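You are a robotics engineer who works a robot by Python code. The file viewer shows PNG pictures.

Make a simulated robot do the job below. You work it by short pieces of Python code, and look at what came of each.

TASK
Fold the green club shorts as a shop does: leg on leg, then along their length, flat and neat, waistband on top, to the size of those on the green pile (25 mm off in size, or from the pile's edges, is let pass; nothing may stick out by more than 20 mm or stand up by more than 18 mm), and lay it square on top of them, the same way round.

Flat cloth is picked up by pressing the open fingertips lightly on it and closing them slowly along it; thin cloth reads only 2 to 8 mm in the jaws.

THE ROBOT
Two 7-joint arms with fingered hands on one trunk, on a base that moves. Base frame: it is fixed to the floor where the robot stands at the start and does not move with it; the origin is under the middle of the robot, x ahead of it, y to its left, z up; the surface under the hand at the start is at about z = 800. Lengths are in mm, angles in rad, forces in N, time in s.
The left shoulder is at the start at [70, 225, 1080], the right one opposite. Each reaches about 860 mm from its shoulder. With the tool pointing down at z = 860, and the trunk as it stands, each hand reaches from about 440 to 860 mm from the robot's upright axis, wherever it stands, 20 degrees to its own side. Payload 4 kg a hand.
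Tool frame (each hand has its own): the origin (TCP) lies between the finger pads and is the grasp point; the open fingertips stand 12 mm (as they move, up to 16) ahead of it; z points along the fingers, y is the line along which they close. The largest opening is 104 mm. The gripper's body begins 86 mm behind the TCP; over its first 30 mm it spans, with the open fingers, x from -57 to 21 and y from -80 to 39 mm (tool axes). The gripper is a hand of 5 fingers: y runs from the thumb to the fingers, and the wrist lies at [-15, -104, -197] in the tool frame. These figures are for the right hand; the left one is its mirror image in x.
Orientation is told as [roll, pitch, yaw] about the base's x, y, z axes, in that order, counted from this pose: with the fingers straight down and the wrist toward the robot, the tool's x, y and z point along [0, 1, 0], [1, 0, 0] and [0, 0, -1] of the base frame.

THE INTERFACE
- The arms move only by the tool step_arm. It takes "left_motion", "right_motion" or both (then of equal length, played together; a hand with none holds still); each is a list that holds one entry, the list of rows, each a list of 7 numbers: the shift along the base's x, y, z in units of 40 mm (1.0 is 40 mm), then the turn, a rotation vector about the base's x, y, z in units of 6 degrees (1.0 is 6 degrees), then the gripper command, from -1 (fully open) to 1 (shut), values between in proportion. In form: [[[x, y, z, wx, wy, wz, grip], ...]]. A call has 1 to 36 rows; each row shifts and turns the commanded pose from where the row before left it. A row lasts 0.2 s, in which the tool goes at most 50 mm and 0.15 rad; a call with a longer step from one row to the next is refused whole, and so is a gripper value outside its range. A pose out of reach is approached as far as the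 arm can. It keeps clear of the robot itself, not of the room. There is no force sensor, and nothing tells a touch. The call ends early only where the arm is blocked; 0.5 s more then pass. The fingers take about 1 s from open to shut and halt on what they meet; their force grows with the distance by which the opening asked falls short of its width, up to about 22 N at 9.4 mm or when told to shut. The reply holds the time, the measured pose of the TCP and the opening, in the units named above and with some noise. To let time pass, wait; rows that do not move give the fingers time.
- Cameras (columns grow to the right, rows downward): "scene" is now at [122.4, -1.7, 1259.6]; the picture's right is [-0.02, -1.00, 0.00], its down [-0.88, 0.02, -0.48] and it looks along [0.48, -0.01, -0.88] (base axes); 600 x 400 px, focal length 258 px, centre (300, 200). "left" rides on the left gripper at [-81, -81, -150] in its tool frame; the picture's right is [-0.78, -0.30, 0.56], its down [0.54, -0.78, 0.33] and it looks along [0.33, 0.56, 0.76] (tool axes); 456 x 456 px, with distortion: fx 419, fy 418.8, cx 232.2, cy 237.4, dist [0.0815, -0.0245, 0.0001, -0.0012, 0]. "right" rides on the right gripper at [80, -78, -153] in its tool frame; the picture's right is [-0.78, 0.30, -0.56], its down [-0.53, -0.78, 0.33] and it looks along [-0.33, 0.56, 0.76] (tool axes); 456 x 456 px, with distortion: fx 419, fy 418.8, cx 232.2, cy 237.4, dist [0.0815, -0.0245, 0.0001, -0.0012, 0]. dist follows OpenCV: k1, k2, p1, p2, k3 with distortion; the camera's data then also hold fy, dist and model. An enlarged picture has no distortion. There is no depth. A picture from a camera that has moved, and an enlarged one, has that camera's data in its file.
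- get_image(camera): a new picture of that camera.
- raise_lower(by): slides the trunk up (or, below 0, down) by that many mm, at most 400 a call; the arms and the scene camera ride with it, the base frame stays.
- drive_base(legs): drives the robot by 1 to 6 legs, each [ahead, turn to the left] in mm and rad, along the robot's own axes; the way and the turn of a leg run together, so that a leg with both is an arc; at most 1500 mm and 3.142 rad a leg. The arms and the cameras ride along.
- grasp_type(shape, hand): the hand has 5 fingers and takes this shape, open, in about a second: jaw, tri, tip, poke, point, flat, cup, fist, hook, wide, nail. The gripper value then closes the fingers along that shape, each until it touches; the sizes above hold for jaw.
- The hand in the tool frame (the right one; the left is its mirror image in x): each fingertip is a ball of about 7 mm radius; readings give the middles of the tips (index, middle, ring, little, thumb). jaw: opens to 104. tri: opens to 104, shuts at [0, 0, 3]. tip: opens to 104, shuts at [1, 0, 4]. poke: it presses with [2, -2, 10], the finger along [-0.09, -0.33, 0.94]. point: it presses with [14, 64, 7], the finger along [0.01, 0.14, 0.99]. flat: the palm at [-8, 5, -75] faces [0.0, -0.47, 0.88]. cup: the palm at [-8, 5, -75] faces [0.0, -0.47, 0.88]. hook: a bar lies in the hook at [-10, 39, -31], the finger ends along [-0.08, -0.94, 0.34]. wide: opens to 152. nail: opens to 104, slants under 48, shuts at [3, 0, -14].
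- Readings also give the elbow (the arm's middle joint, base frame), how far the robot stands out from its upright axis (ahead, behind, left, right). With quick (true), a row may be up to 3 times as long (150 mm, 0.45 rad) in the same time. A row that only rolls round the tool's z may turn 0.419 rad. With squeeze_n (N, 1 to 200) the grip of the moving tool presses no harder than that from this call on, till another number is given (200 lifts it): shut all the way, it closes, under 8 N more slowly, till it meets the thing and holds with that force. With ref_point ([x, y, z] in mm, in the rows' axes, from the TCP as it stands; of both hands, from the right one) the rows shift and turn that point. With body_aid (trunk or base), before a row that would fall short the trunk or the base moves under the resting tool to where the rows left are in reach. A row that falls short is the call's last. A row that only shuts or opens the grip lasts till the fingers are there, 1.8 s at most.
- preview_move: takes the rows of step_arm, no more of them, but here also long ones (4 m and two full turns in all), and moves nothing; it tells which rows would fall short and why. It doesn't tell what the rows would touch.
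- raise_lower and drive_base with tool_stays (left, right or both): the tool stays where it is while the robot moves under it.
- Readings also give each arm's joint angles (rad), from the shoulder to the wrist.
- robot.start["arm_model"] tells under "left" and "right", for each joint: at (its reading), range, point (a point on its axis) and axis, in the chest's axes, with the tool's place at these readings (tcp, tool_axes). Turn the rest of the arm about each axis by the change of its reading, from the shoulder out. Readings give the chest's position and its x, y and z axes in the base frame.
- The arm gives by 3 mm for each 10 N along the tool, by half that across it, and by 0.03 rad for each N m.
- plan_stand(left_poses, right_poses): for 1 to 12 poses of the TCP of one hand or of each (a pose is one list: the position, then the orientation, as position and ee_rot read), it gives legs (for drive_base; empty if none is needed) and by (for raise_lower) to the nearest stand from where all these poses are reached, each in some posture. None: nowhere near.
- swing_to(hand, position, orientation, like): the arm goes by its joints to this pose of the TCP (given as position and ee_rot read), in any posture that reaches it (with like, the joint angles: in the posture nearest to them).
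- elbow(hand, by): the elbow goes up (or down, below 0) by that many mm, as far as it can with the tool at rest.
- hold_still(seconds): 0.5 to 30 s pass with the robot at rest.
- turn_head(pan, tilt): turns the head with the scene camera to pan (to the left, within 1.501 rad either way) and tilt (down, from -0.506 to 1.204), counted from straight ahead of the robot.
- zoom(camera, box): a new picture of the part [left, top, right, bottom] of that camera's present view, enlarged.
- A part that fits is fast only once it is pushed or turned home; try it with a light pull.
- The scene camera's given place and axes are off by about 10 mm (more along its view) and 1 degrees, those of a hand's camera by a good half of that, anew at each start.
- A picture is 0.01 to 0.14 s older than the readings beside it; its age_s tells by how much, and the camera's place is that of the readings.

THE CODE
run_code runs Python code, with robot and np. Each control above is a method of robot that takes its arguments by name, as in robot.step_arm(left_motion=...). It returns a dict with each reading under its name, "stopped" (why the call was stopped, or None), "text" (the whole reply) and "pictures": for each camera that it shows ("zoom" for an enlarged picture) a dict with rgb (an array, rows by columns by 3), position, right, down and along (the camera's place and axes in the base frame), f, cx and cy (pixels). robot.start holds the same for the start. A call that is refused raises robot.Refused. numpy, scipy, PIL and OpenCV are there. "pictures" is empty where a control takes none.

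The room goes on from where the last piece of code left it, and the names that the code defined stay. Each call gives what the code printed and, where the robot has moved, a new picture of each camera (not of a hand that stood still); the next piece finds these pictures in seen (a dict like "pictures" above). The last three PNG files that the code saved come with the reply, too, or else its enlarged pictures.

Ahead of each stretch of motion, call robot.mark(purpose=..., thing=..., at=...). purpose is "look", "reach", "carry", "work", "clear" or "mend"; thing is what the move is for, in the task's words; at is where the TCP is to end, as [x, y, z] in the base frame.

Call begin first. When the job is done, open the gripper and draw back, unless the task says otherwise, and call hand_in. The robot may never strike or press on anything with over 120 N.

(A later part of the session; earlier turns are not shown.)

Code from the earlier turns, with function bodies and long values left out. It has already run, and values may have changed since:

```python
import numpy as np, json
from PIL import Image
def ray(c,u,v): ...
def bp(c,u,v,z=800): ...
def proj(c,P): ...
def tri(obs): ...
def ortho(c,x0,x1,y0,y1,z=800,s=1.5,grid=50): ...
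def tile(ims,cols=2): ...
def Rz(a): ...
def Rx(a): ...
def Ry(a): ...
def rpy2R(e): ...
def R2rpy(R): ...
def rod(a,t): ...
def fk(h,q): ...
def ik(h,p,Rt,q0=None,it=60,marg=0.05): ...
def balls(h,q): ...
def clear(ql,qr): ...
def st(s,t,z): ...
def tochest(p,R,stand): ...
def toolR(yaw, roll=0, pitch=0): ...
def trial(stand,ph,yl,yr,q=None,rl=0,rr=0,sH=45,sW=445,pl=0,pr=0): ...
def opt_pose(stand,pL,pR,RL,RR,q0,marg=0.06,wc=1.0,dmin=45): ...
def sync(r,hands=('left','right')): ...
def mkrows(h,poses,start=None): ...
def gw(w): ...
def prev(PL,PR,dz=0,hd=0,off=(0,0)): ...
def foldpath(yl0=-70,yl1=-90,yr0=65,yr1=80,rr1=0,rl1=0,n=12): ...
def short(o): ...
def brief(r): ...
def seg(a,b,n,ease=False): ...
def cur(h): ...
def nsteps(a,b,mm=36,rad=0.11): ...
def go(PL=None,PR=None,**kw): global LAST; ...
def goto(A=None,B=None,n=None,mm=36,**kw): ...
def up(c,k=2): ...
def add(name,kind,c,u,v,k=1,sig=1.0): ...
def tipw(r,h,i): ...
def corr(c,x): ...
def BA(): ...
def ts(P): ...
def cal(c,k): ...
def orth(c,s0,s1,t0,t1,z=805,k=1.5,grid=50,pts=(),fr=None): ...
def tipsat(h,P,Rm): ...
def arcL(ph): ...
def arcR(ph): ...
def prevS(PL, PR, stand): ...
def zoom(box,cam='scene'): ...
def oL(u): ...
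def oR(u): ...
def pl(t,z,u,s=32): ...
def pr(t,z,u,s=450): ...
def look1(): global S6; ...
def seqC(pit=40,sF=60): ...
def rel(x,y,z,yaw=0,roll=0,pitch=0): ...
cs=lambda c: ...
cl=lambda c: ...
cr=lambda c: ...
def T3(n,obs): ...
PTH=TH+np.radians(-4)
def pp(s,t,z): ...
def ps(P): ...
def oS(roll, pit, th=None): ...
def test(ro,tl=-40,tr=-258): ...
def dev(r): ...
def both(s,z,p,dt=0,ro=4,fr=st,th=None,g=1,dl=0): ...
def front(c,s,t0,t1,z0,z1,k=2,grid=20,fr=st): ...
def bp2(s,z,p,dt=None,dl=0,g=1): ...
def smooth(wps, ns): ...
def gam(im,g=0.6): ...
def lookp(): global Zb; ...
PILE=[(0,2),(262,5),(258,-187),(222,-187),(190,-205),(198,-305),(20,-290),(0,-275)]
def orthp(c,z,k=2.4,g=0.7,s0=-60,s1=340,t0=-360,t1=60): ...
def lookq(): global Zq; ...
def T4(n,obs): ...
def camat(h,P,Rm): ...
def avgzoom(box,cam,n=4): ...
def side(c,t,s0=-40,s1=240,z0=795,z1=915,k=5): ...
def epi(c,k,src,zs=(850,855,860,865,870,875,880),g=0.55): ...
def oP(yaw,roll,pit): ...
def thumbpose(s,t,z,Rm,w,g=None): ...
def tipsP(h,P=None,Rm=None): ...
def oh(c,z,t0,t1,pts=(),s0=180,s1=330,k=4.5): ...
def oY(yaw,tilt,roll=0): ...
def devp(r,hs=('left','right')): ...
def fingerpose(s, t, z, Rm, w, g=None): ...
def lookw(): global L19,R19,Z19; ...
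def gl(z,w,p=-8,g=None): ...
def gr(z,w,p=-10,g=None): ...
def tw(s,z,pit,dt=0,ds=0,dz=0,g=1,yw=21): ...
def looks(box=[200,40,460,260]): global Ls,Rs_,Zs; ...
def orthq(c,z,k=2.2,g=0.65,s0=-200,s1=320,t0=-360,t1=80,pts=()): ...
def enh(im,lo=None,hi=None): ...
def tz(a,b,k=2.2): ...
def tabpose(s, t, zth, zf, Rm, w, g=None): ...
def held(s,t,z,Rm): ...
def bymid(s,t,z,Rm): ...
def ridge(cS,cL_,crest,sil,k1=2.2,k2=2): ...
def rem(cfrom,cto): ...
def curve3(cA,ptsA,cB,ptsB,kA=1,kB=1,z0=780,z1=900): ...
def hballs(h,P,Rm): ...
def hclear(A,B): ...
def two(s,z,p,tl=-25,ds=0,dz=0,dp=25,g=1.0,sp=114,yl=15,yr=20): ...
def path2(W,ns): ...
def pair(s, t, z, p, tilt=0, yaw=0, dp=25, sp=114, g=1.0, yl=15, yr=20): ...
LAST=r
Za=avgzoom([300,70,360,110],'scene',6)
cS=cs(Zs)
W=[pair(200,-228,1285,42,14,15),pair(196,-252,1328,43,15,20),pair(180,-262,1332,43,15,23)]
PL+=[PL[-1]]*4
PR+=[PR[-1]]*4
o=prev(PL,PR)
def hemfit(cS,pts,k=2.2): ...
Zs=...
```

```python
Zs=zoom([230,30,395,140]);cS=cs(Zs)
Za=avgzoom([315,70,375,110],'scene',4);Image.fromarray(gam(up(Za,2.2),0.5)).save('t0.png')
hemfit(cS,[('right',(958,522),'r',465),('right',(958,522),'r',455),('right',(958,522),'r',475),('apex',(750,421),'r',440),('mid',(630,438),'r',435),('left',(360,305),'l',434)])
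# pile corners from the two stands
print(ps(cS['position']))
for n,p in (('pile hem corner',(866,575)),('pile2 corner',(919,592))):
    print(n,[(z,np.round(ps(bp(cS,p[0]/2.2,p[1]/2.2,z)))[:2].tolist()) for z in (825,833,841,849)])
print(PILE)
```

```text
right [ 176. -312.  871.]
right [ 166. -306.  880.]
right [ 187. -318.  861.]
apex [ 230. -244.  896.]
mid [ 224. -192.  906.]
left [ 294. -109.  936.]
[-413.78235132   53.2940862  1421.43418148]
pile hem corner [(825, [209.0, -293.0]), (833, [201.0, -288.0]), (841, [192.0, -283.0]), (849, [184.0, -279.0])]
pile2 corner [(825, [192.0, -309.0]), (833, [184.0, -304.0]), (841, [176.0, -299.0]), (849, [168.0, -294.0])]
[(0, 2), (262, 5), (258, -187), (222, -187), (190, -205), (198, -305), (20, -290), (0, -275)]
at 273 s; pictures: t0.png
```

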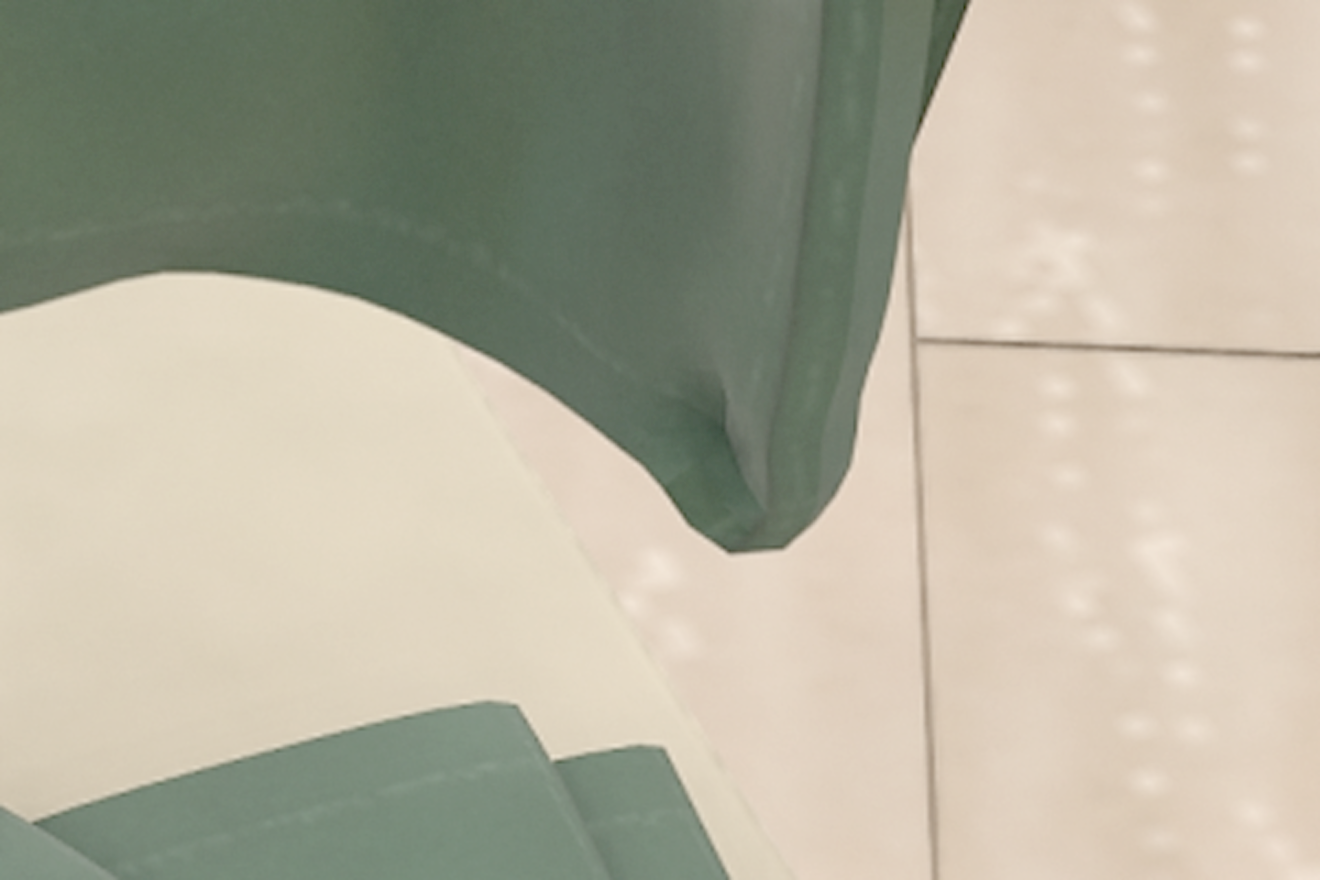

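```python
robot.mark(purpose='carry',thing='green shorts: lay the legs on the green pile',at=[float(v) for v in pp(-100,-82,1090)])
W=[pair(176,-251,1308,43,15,23),pair(146,-226,1270,41,14,22),pair(108,-195,1234,38,12,20)]
PL,PR=path2(W,[4,4,4])
o=prev(PL,PR);print(short(o))
if 'every row' in o['text']:
    r=go(PL,PR);print(r['right_gripper_width'],r['left_gripper_width'],r['chest position'])
    Zs=zoom([230,45,395,155]);Image.fromarray(gam(up(Zs,2.2),0.55)).save('t0.png')
```

```text
every row is in reach
2.7 0.0 [-258.3, -161.6, 1245.0]
at 276 s; pictures: scene, right, left, t0.png
```

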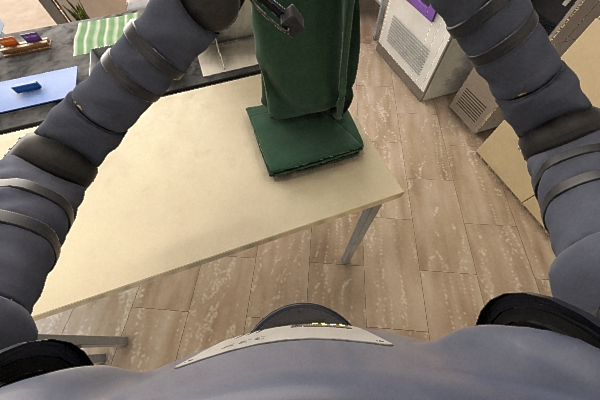

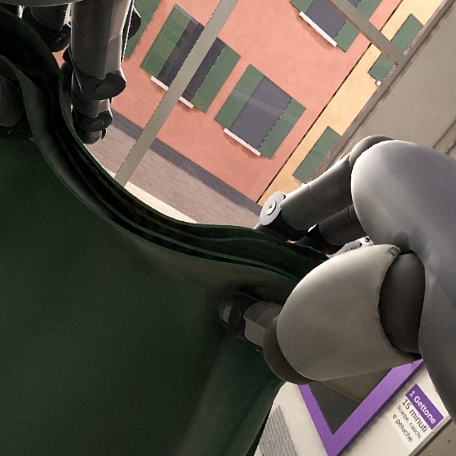

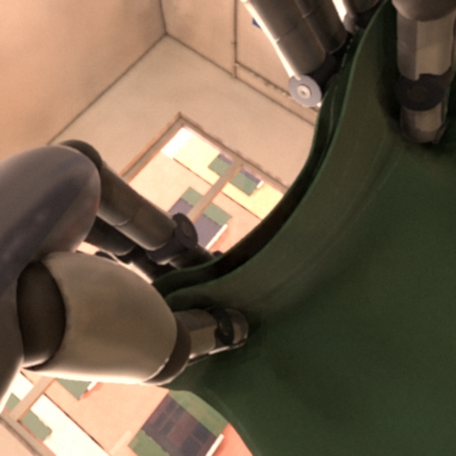

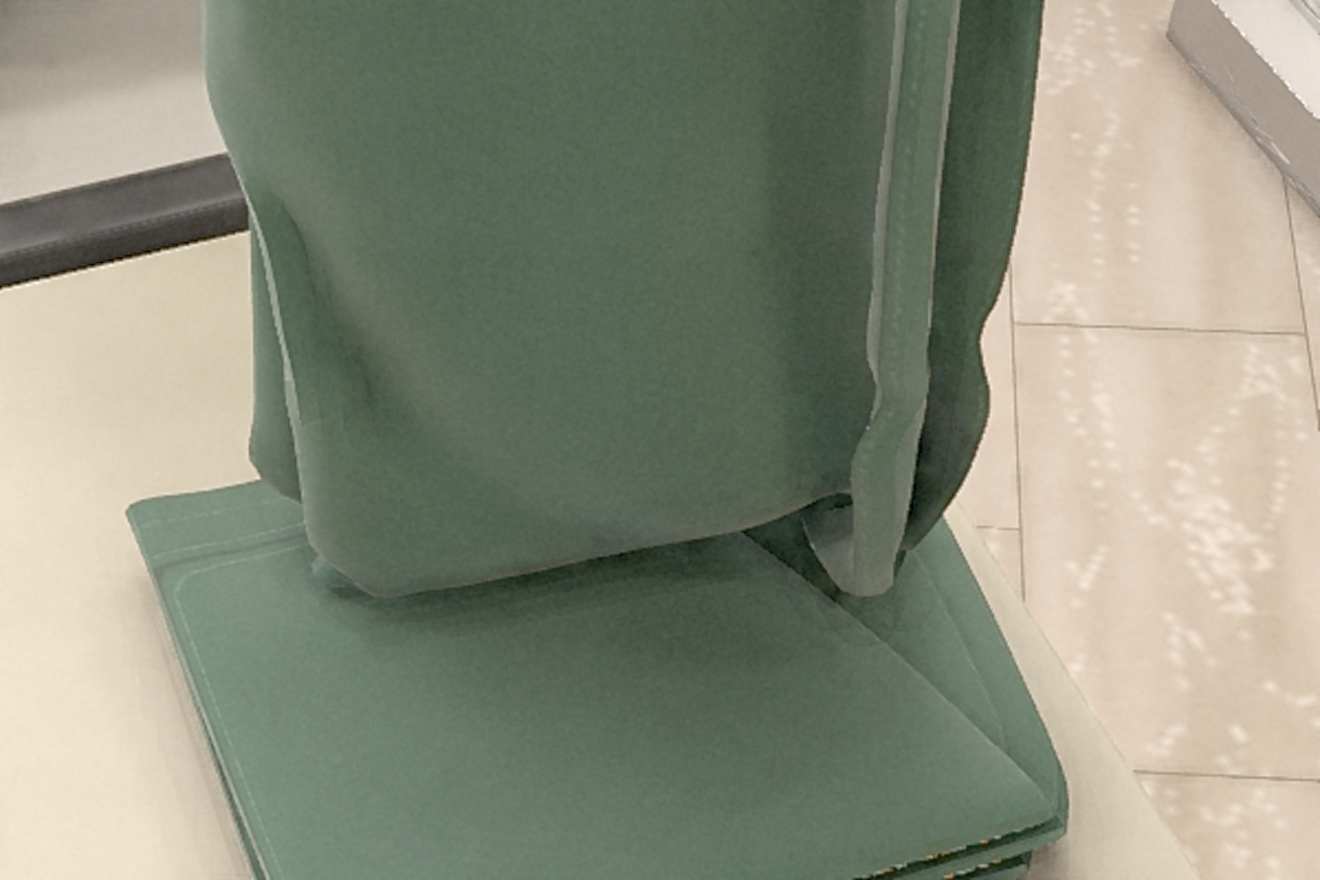

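```python
def pair(s,t,z,p,tilt=0,yaw=0,dp=25,sp=114,g=1.0,yl=15,yr=20,tw_=0,pL=None):
    D=Rz(PTH)@Rz(np.radians(-yaw))@Rx(np.radians(tilt))@Rz(-PTH)
    PRp=pp(s,t,z);e=pp(0,sp,0)-pp(0,0,0)
    return (PRp+D@e,D@oP(-yl,-5,p+dp if pL is None else pL),g),(PRp,D@Rz(np.radians(tw_))@oP(yr,5,p),g)
W=[pair(140,-222,1285,2,14,22,tw_=18,pL=50)]
PL,PR=seg(cur('left'),W[0][0],9,True),seg(cur('right'),W[0][1],9,True)
print([hclear(a,b)[0] for a,b in zip(PL,PR)])
o=prev(PL,PR);print(short(o))
if 'every row' in o['text']:
    r=go(PL,PR);print(r['right_gripper_width'],r['left_gripper_width'],r['chest position'])
    looks([220,0,400,150])
```

```text
[38, 47, 58, 68, 67, 67, 66, 65, 65]
every row is in reach
2.7 0.0 [-258.3, -161.5, 1244.2]
at 280 s; pictures: scene, right, left, t0.png, t1.png
```

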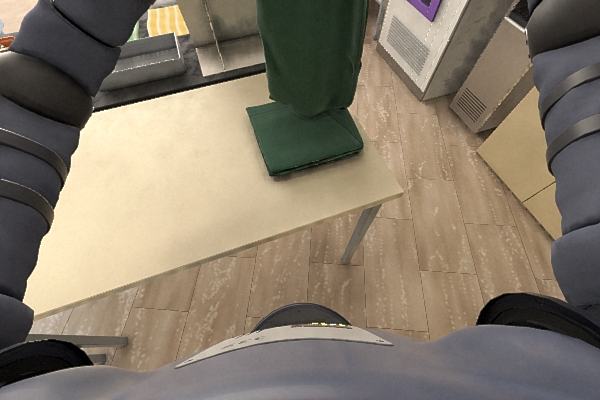

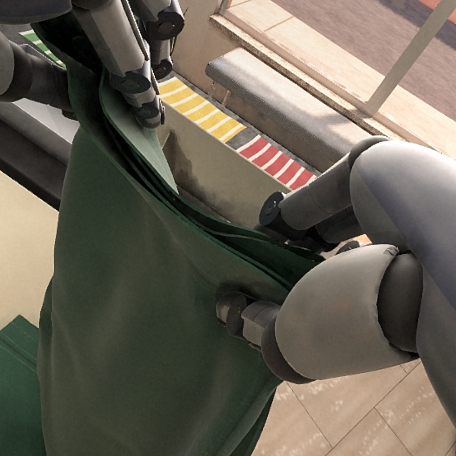

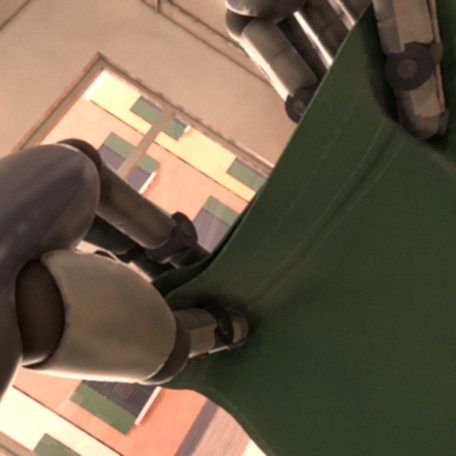

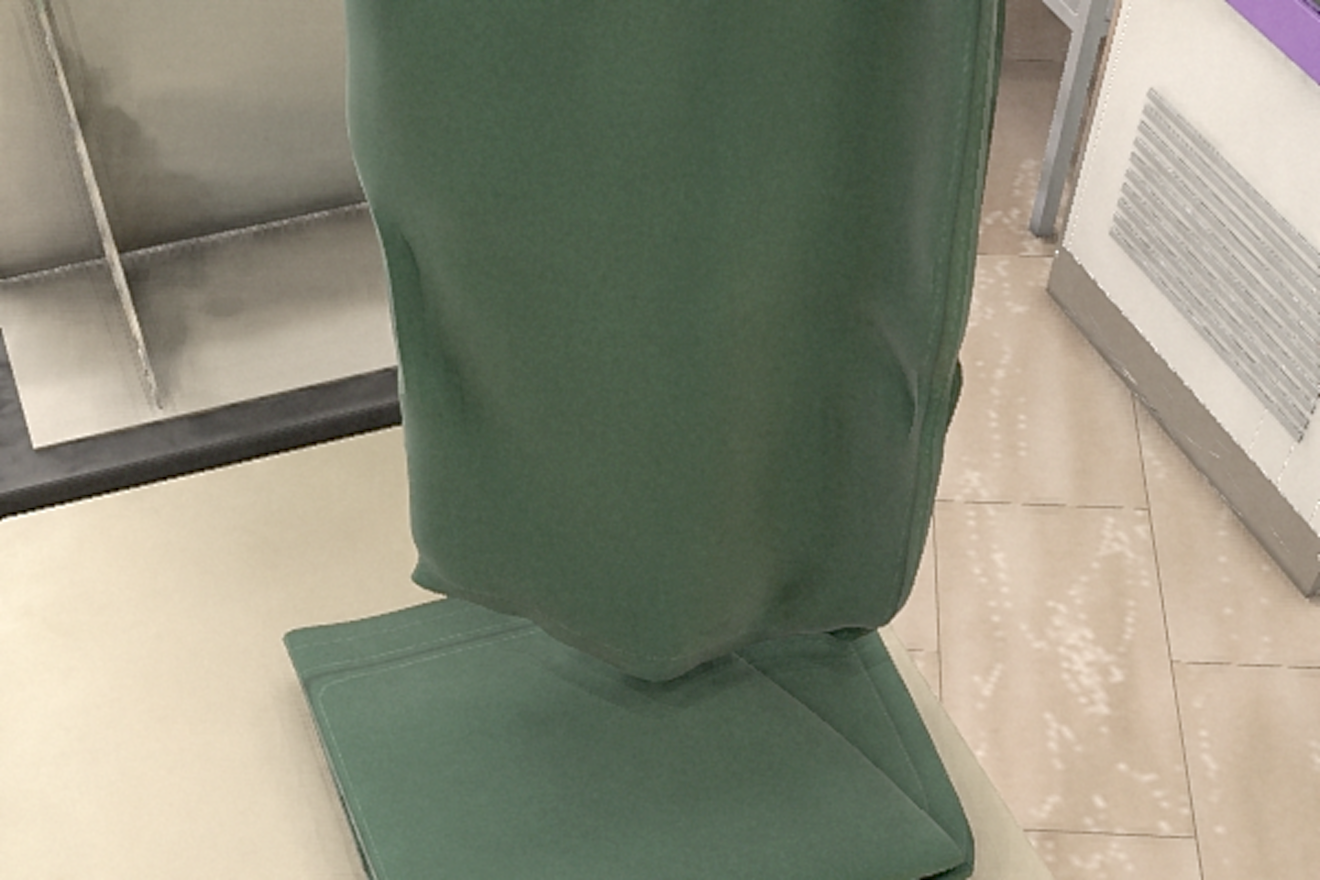

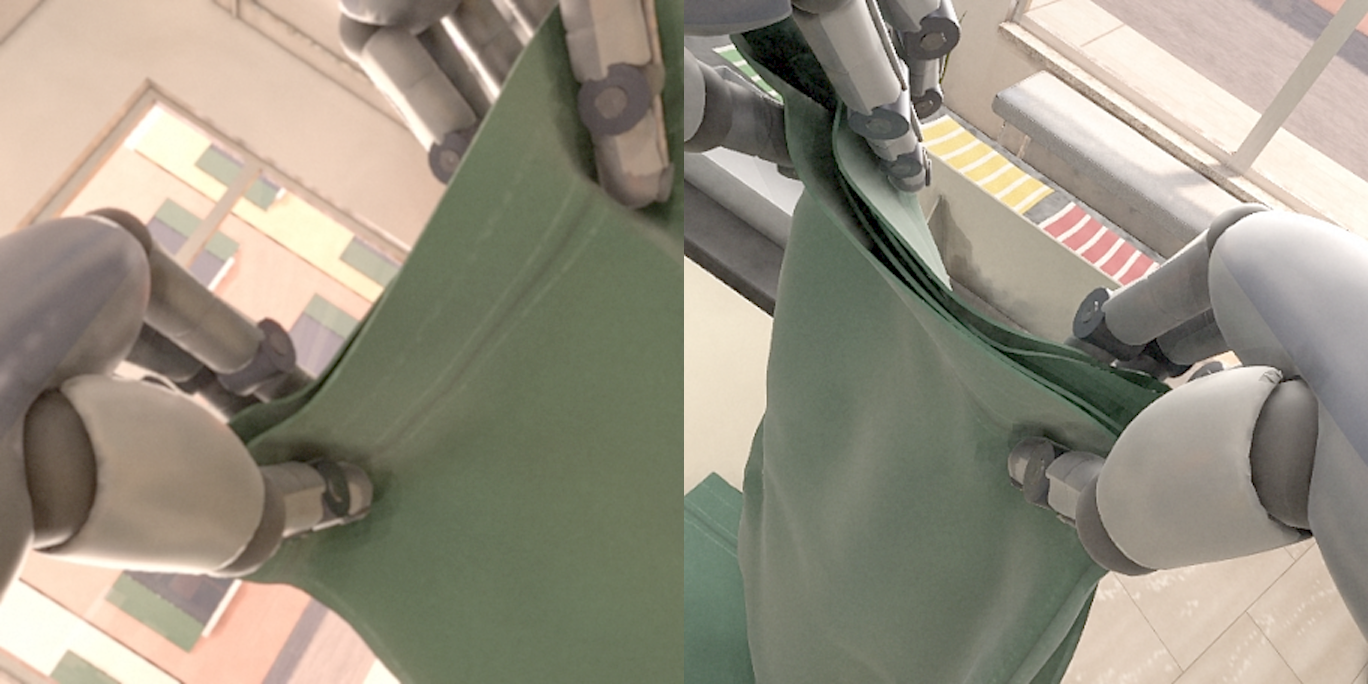

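```python
cS=cs(Zs)
hemfit(cS,[('mid',(652,681),'r',435),('mid-left',(520,617),'l',436),('left',(414,578),'l',434)])
for n,p in (('right bottom',(850,640)),('right edge',(900,610))):
    print(n,[(z,np.round(ps(bp(cS,p[0]/2.2,p[1]/2.2,z)))[:2].tolist()) for z in (845,855,870,885)])
Za=avgzoom([290,80,365,130],'scene',4);Image.fromarray(gam(up(Za,2.2),0.45)).save('t0.png')
print(ps(LAST['left_position']),ps(LAST['right_position']))
```

```text
mid [ 150. -165.  855.]
mid-left [ 196. -109.  876.]
left [233. -64. 885.]
right bottom [(845, [152.0, -279.0]), (855, [142.0, -273.0]), (870, [127.0, -265.0]), (885, [113.0, -256.0])]
right edge [(845, [164.0, -314.0]), (855, [154.0, -308.0]), (870, [139.0, -298.0]), (885, [124.0, -288.0])]
[ 182.38539102 -119.66104614 1312.1       ] [ 139.4915038  -221.41582214 1286.        ]
at 281 s; pictures: t0.png
```

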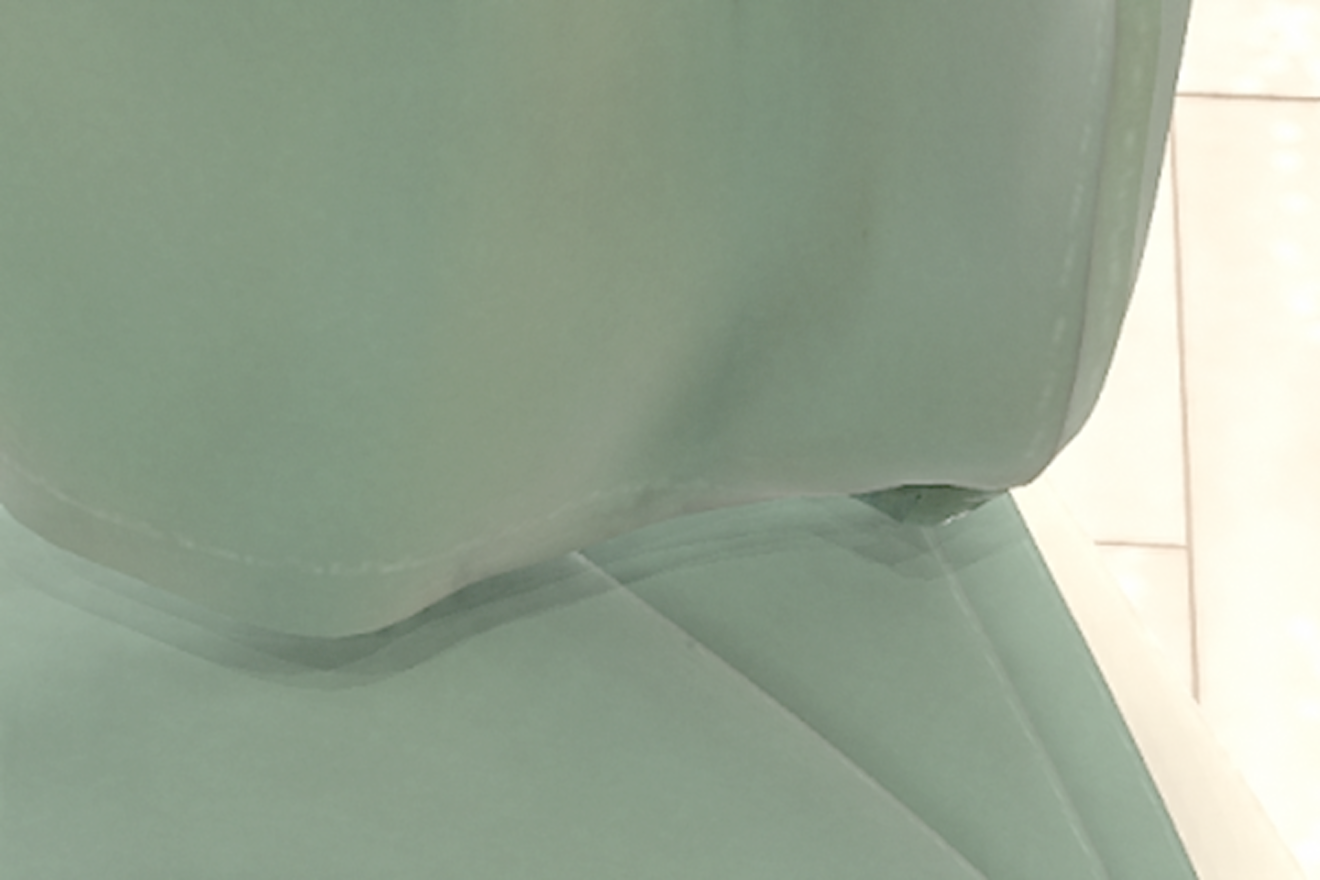

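```python
x0,y0,h0=LAST['robot x, y, heading'];zc=LAST['chest position'][2]
def P2(s,t,z,tilt,yaw,p=5,pL=38,tw_=18): return pair(s,t,z,p,tilt,yaw,tw_=tw_,pL=pL)
WW=[P2(200,-240,1335,14,18),P2(285,-250,1330,14,14),P2(280,-250,1262,14,14),P2(180,-225,1245,12,12),P2(90,-190,1215,8,8),P2(10,-155,1165,3,3,tw_=10,pL=30),P2(-60,-139,1105,0,0,p=0,tw_=5,pL=22),P2(-90,-139,1085,0,0,p=-5,tw_=0,pL=20)]
for fw,dz in ((100,0),(100,60),(130,0),(130,60),(100,120)):
    stand=(x0+fw*np.cos(h0),y0+fw*np.sin(h0),h0,zc+dz)
    print(fw,dz,short(prevS([w[0] for w in WW],[w[1] for w in WW],stand))[:420])
```

```text
100 0 right hand would fall short: row 2, 3 (row 2: the arm is stretched; short by 22.0 mm and 0.017 rad; another posture of the arm reaches the last pose; with body_aid the ro
100 60 every row is in reach
130 0 left hand would fall short: row 7, 8 (row 7: the arm would meet the robot's body; short by 5.0 mm and 0.0 rad; the last pose is in reach with the trunk moved by -150.0 mm
right hand would fall short: row 8 (row 8: joint 4 at its end (1 is at the shoulder); short by 18.0 mm and 0.052 rad; the last pose is in reach with the trunk moved by -5
130 60 left hand would fall short: row 7, 8 (row 7: the arm would meet the robot's body; short by 4.0 mm and 0.0 rad; the last pose is in reach with the trunk moved by 150.0 mm;
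right hand would fall short: row 8 (row 8: joint 4 at its end (1 is at the shoulder); short by 25.0 mm and 0.087 rad; the last pose is in reach with the trunk moved by -1
100 120 every row is in reach
at 281 s; pictures: scene
```

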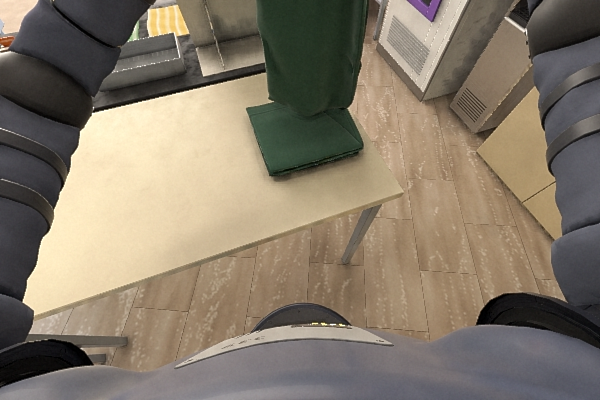

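```python
robot.mark(purpose='mend',thing='green shorts: lay the legs on the green pile',at=[float(v) for v in pp(280,-195,1345)])
r=robot.raise_lower(by=60);LAST=r;print(r['stopped'])
r=robot.drive_base(legs=[[100,0]]);LAST=r;print(r['stopped'],r['clock'],r['robot x, y, heading'],r['chest position']);sync(r)
print(ps(r['left_position']),ps(r['right_position']))
T=P2(278,-250,1330,14,14)
PL,PR=seg(cur('left'),T[0],6,True)+[T[0]]*3,seg(cur('right'),T[1],6,True)+[T[1]]*3
o=prev(PL,PR);print(short(o))
if 'every row' in o['text']:
    r=go(PL,PR);print(r['right_gripper_width'],r['left_gripper_width'],r['chest position'])
    looks([220,20,400,170])
```

```text
None
None 284.3 [-174.0, -214.6, -0.594] [-169.9, -220.4, 1302.0]
[ 285.84933035 -147.30997483 1367.6       ] [ 241.79089265 -249.37105491 1341.        ]
every row is in reach
2.7 0.0 [-174.8, -217.8, 1302.2]
at 286 s; pictures: scene, right, left, t0.png, t1.png
```

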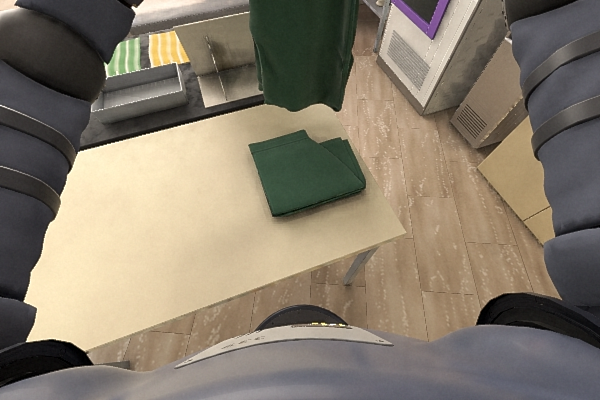

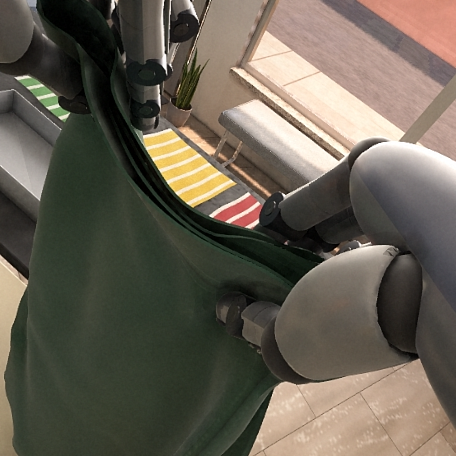

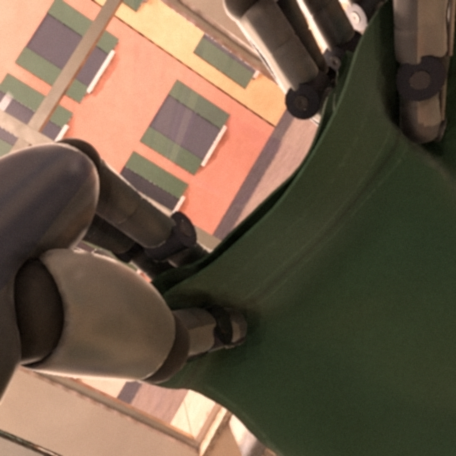

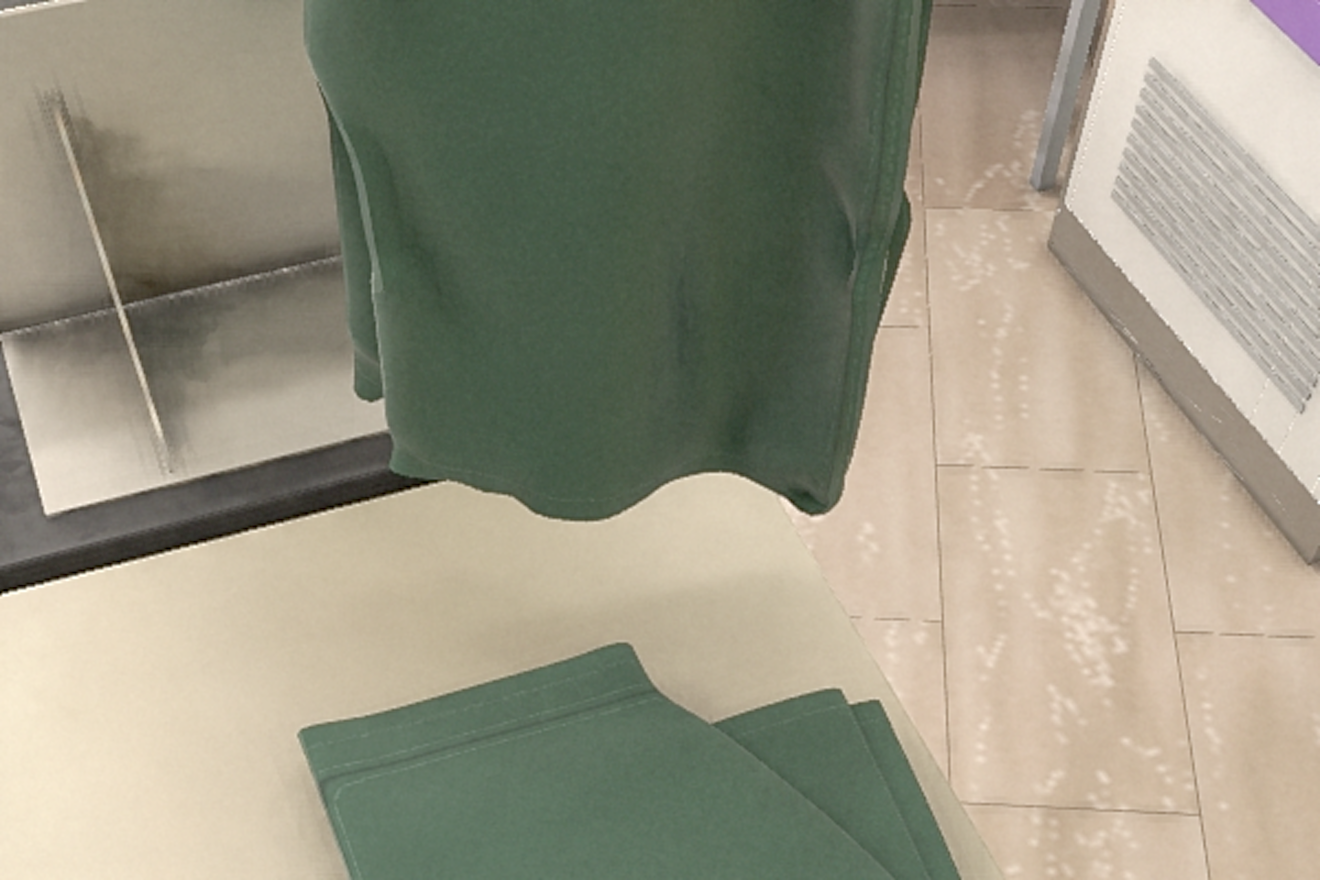

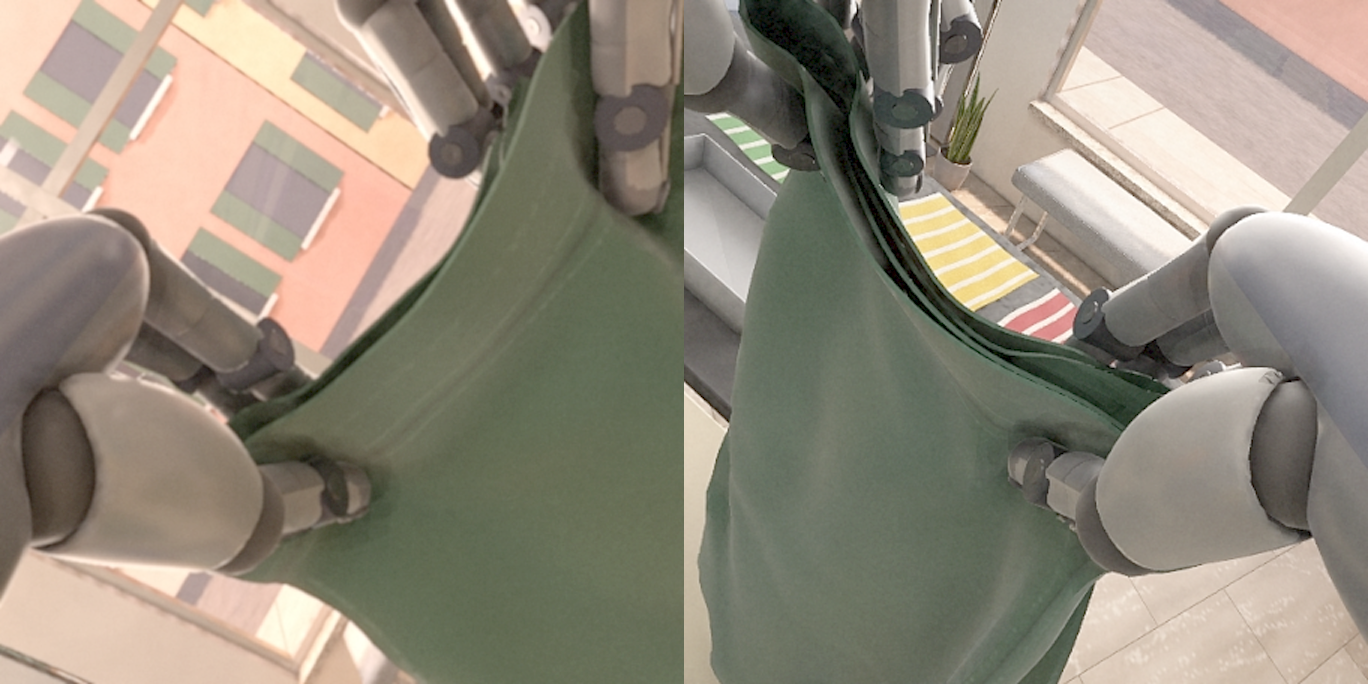

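```python
Zs=zoom([220,20,400,170]);cS=cs(Zs)
Image.fromarray(gam(up(Zs,2.2),0.55)).save('t0.png')
hemfit(cS,[('right',(822,515),'r',462),('r2',(770,488),'r',450),('apex',(705,472),'r',441),('m2',(640,500),'r',437),('mid',(580,520),'r',435),('ml',(500,493),'l',438),('left',(393,470),'l',434),('left inner',(368,400),'l',434)])
for n,p,z in (('pile far-left',(299,732),841),('waist right',(628,644),840),('hem corner',(838,690),836)): print(n,np.round(ps(bp(cS,p[0]/2.2,p[1]/2.2,z))))
Za=avgzoom([310,85,355,115],'scene',4);Image.fromarray(gam(up(Za,1.6),0.42)).save('t1.png')
```

```text
right [ 287. -310.  875.]
r2 [ 307. -286.  885.]
apex [ 322. -252.  894.]
m2 [ 308. -208.  899.]
mid [ 298. -170.  906.]
ml [ 313. -131.  923.]
left [338. -81. 933.]
left inner [387. -82. 940.]
pile far-left [266.   6. 841.]
waist right [ 265. -185.  840.]
hem corner [ 195. -284.  836.]
at 291 s; pictures: t0.png, t1.png
```

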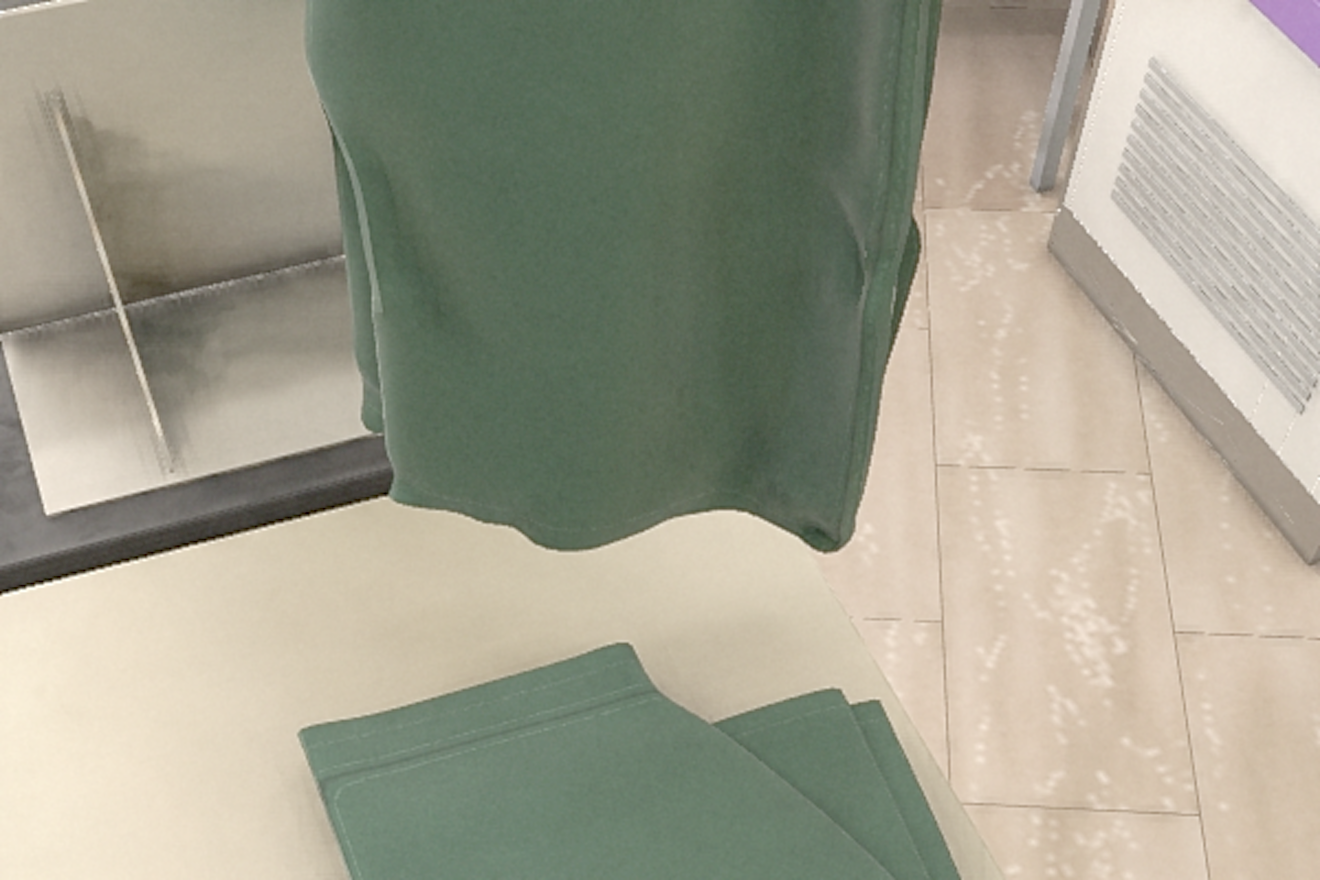

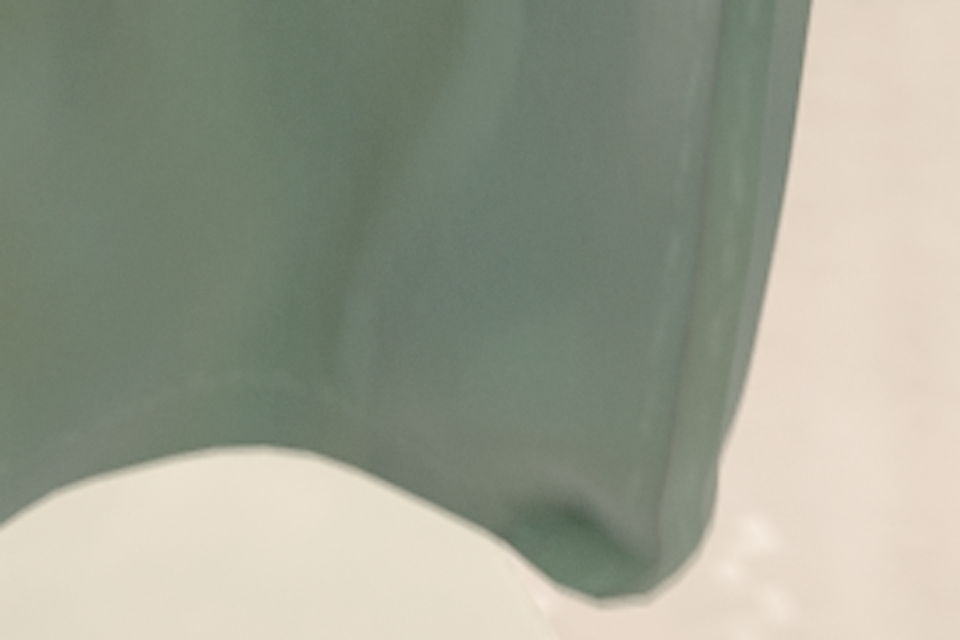

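```python
robot.mark(purpose='carry',thing='green shorts: lay the legs on the green pile',at=[float(v) for v in pp(-70,-84,1105)])
W=[P2(258,-250,1303,14,22),P2(218,-249,1297,14,24),P2(184,-232,1272,13,23),P2(146,-203,1240,11,21)]
PL,PR=path2(W,[4,4,4,4])
o=prev(PL,PR);print(short(o))
if 'every row' in o['text']:
    r=go(PL,PR);print(r['right_gripper_width'],r['left_gripper_width'],r['chest position'])
    looks([225,70,390,180])
```

```text
every row is in reach
2.7 0.0 [-175.0, -217.5, 1301.1]
at 295 s; pictures: scene, right, left, t0.png, t1.png
```

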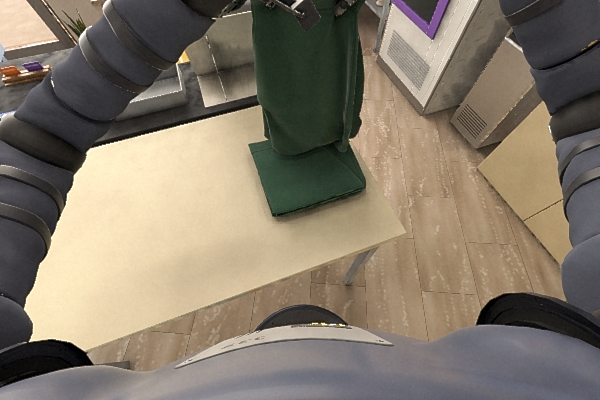

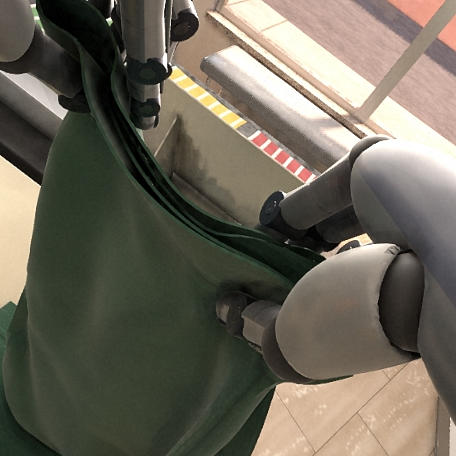

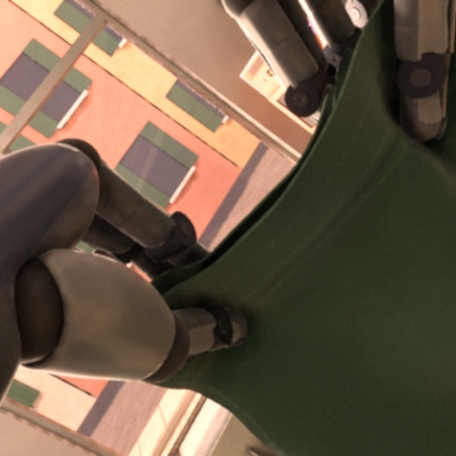

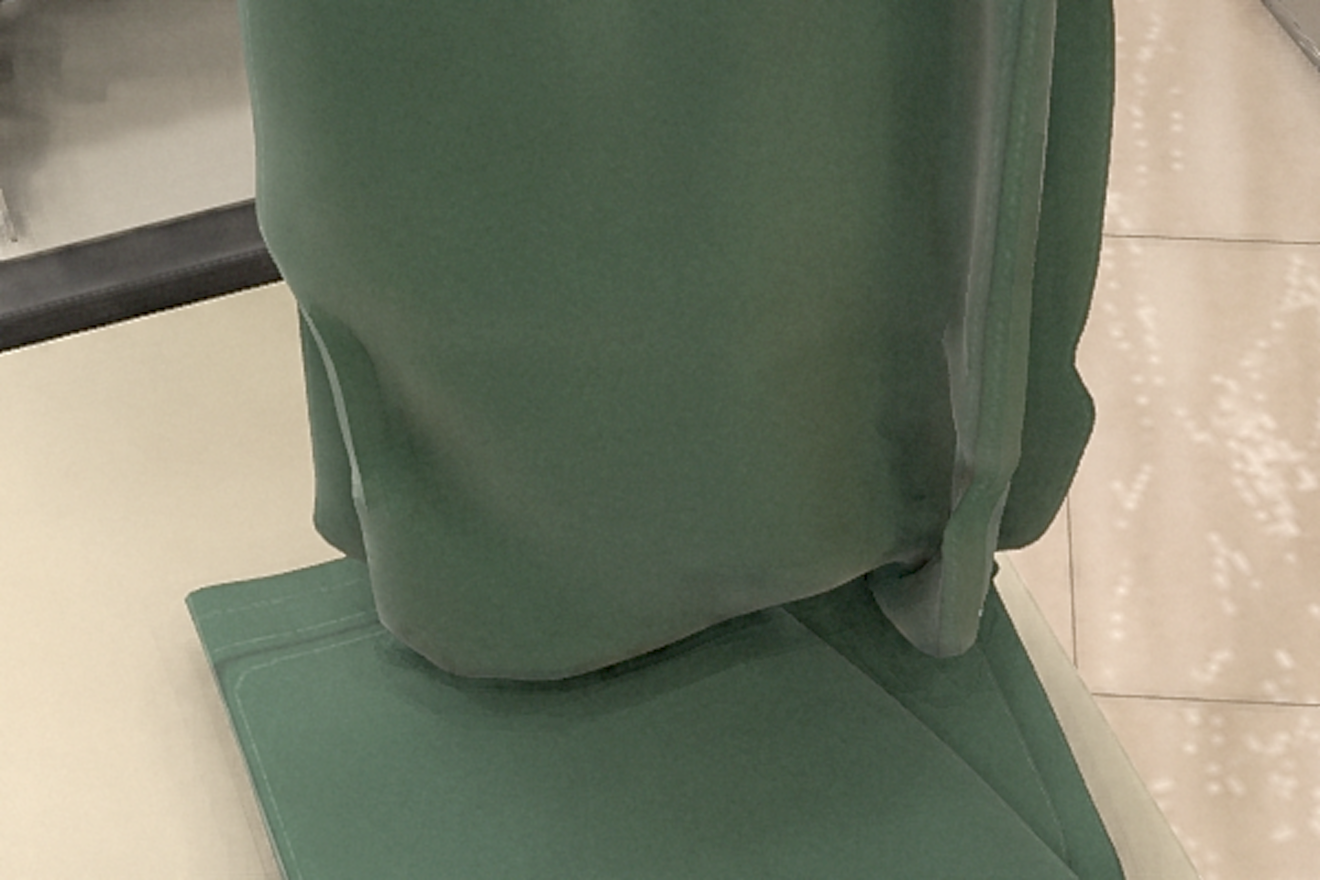

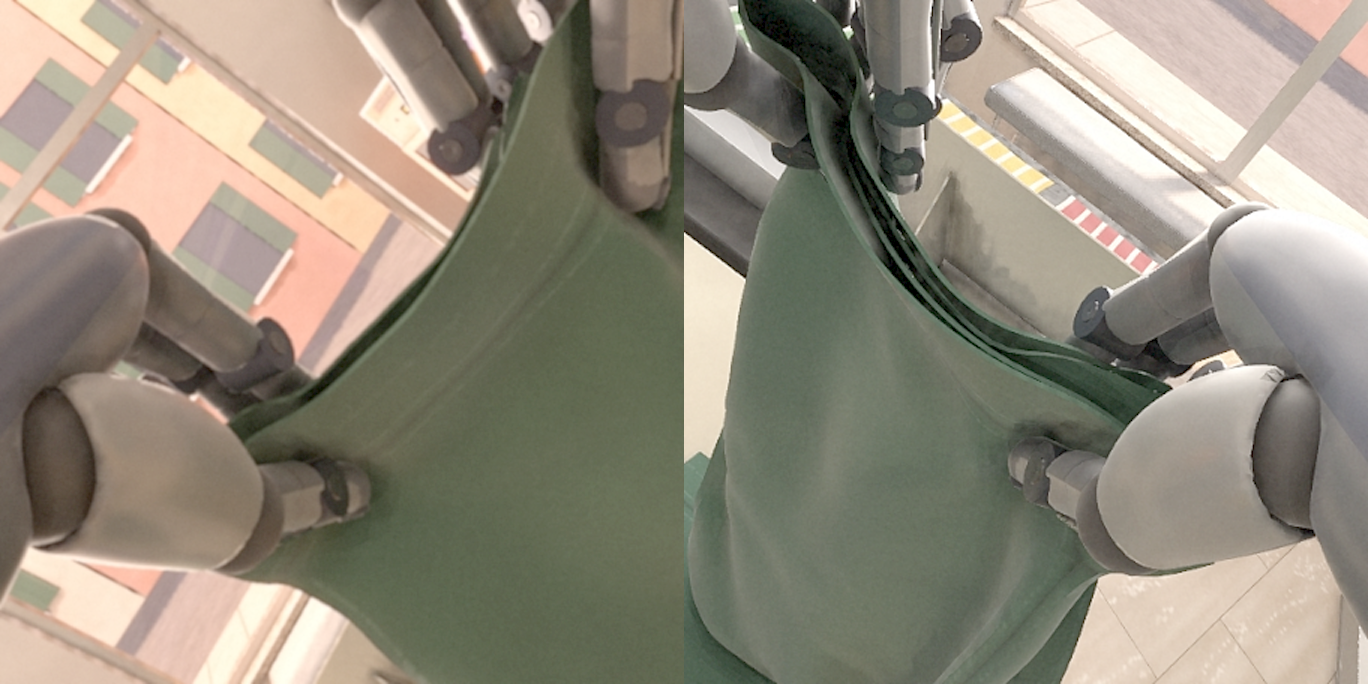

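```python
import inspect
looks([200,40,460,260])
c=robot.get_image(camera='scene')['pictures']['scene'];Image.fromarray(gam(up(c,2),0.7)).save('t2.png')
brief(LAST)
```

```text
t 294.8 stop None base [-174.0, -214.6, -0.594] chest [-175.0, -217.5, 1301.1]
  left [343.0, -575.5, 1264.8] [0.339, -0.59, -1.168] w 0.0 tips [[-7.5, 7.0, 5.3], [10.7, 4.8, 4.8], [27.6, -0.2, 1.4], [43.1, 2.1, -12.3], [-1.4, -9.2, 3.8]] q [1.257, 0.333, -0.995, 1.871, 0.323, -1.346, 0.627] el [313.0, -163.0, 1214.0]
  right [270.7, -660.8, 1243.4] [0.202, -0.234, -0.07] w 2.7 tips [[8.0, 10.7, 4.7], [-11.9, 8.3, 4.3], [-28.7, 3.1, 0.1], [-41.9, 5.5, -11.5], [2.0, -3.3, 1.2]] q [1.25, 0.653, -0.759, 1.667, 1.246, -1.29, 0.337] el [-132.0, -746.0, 1230.0]
at 297 s; pictures: t0.png, t1.png, t2.png
```

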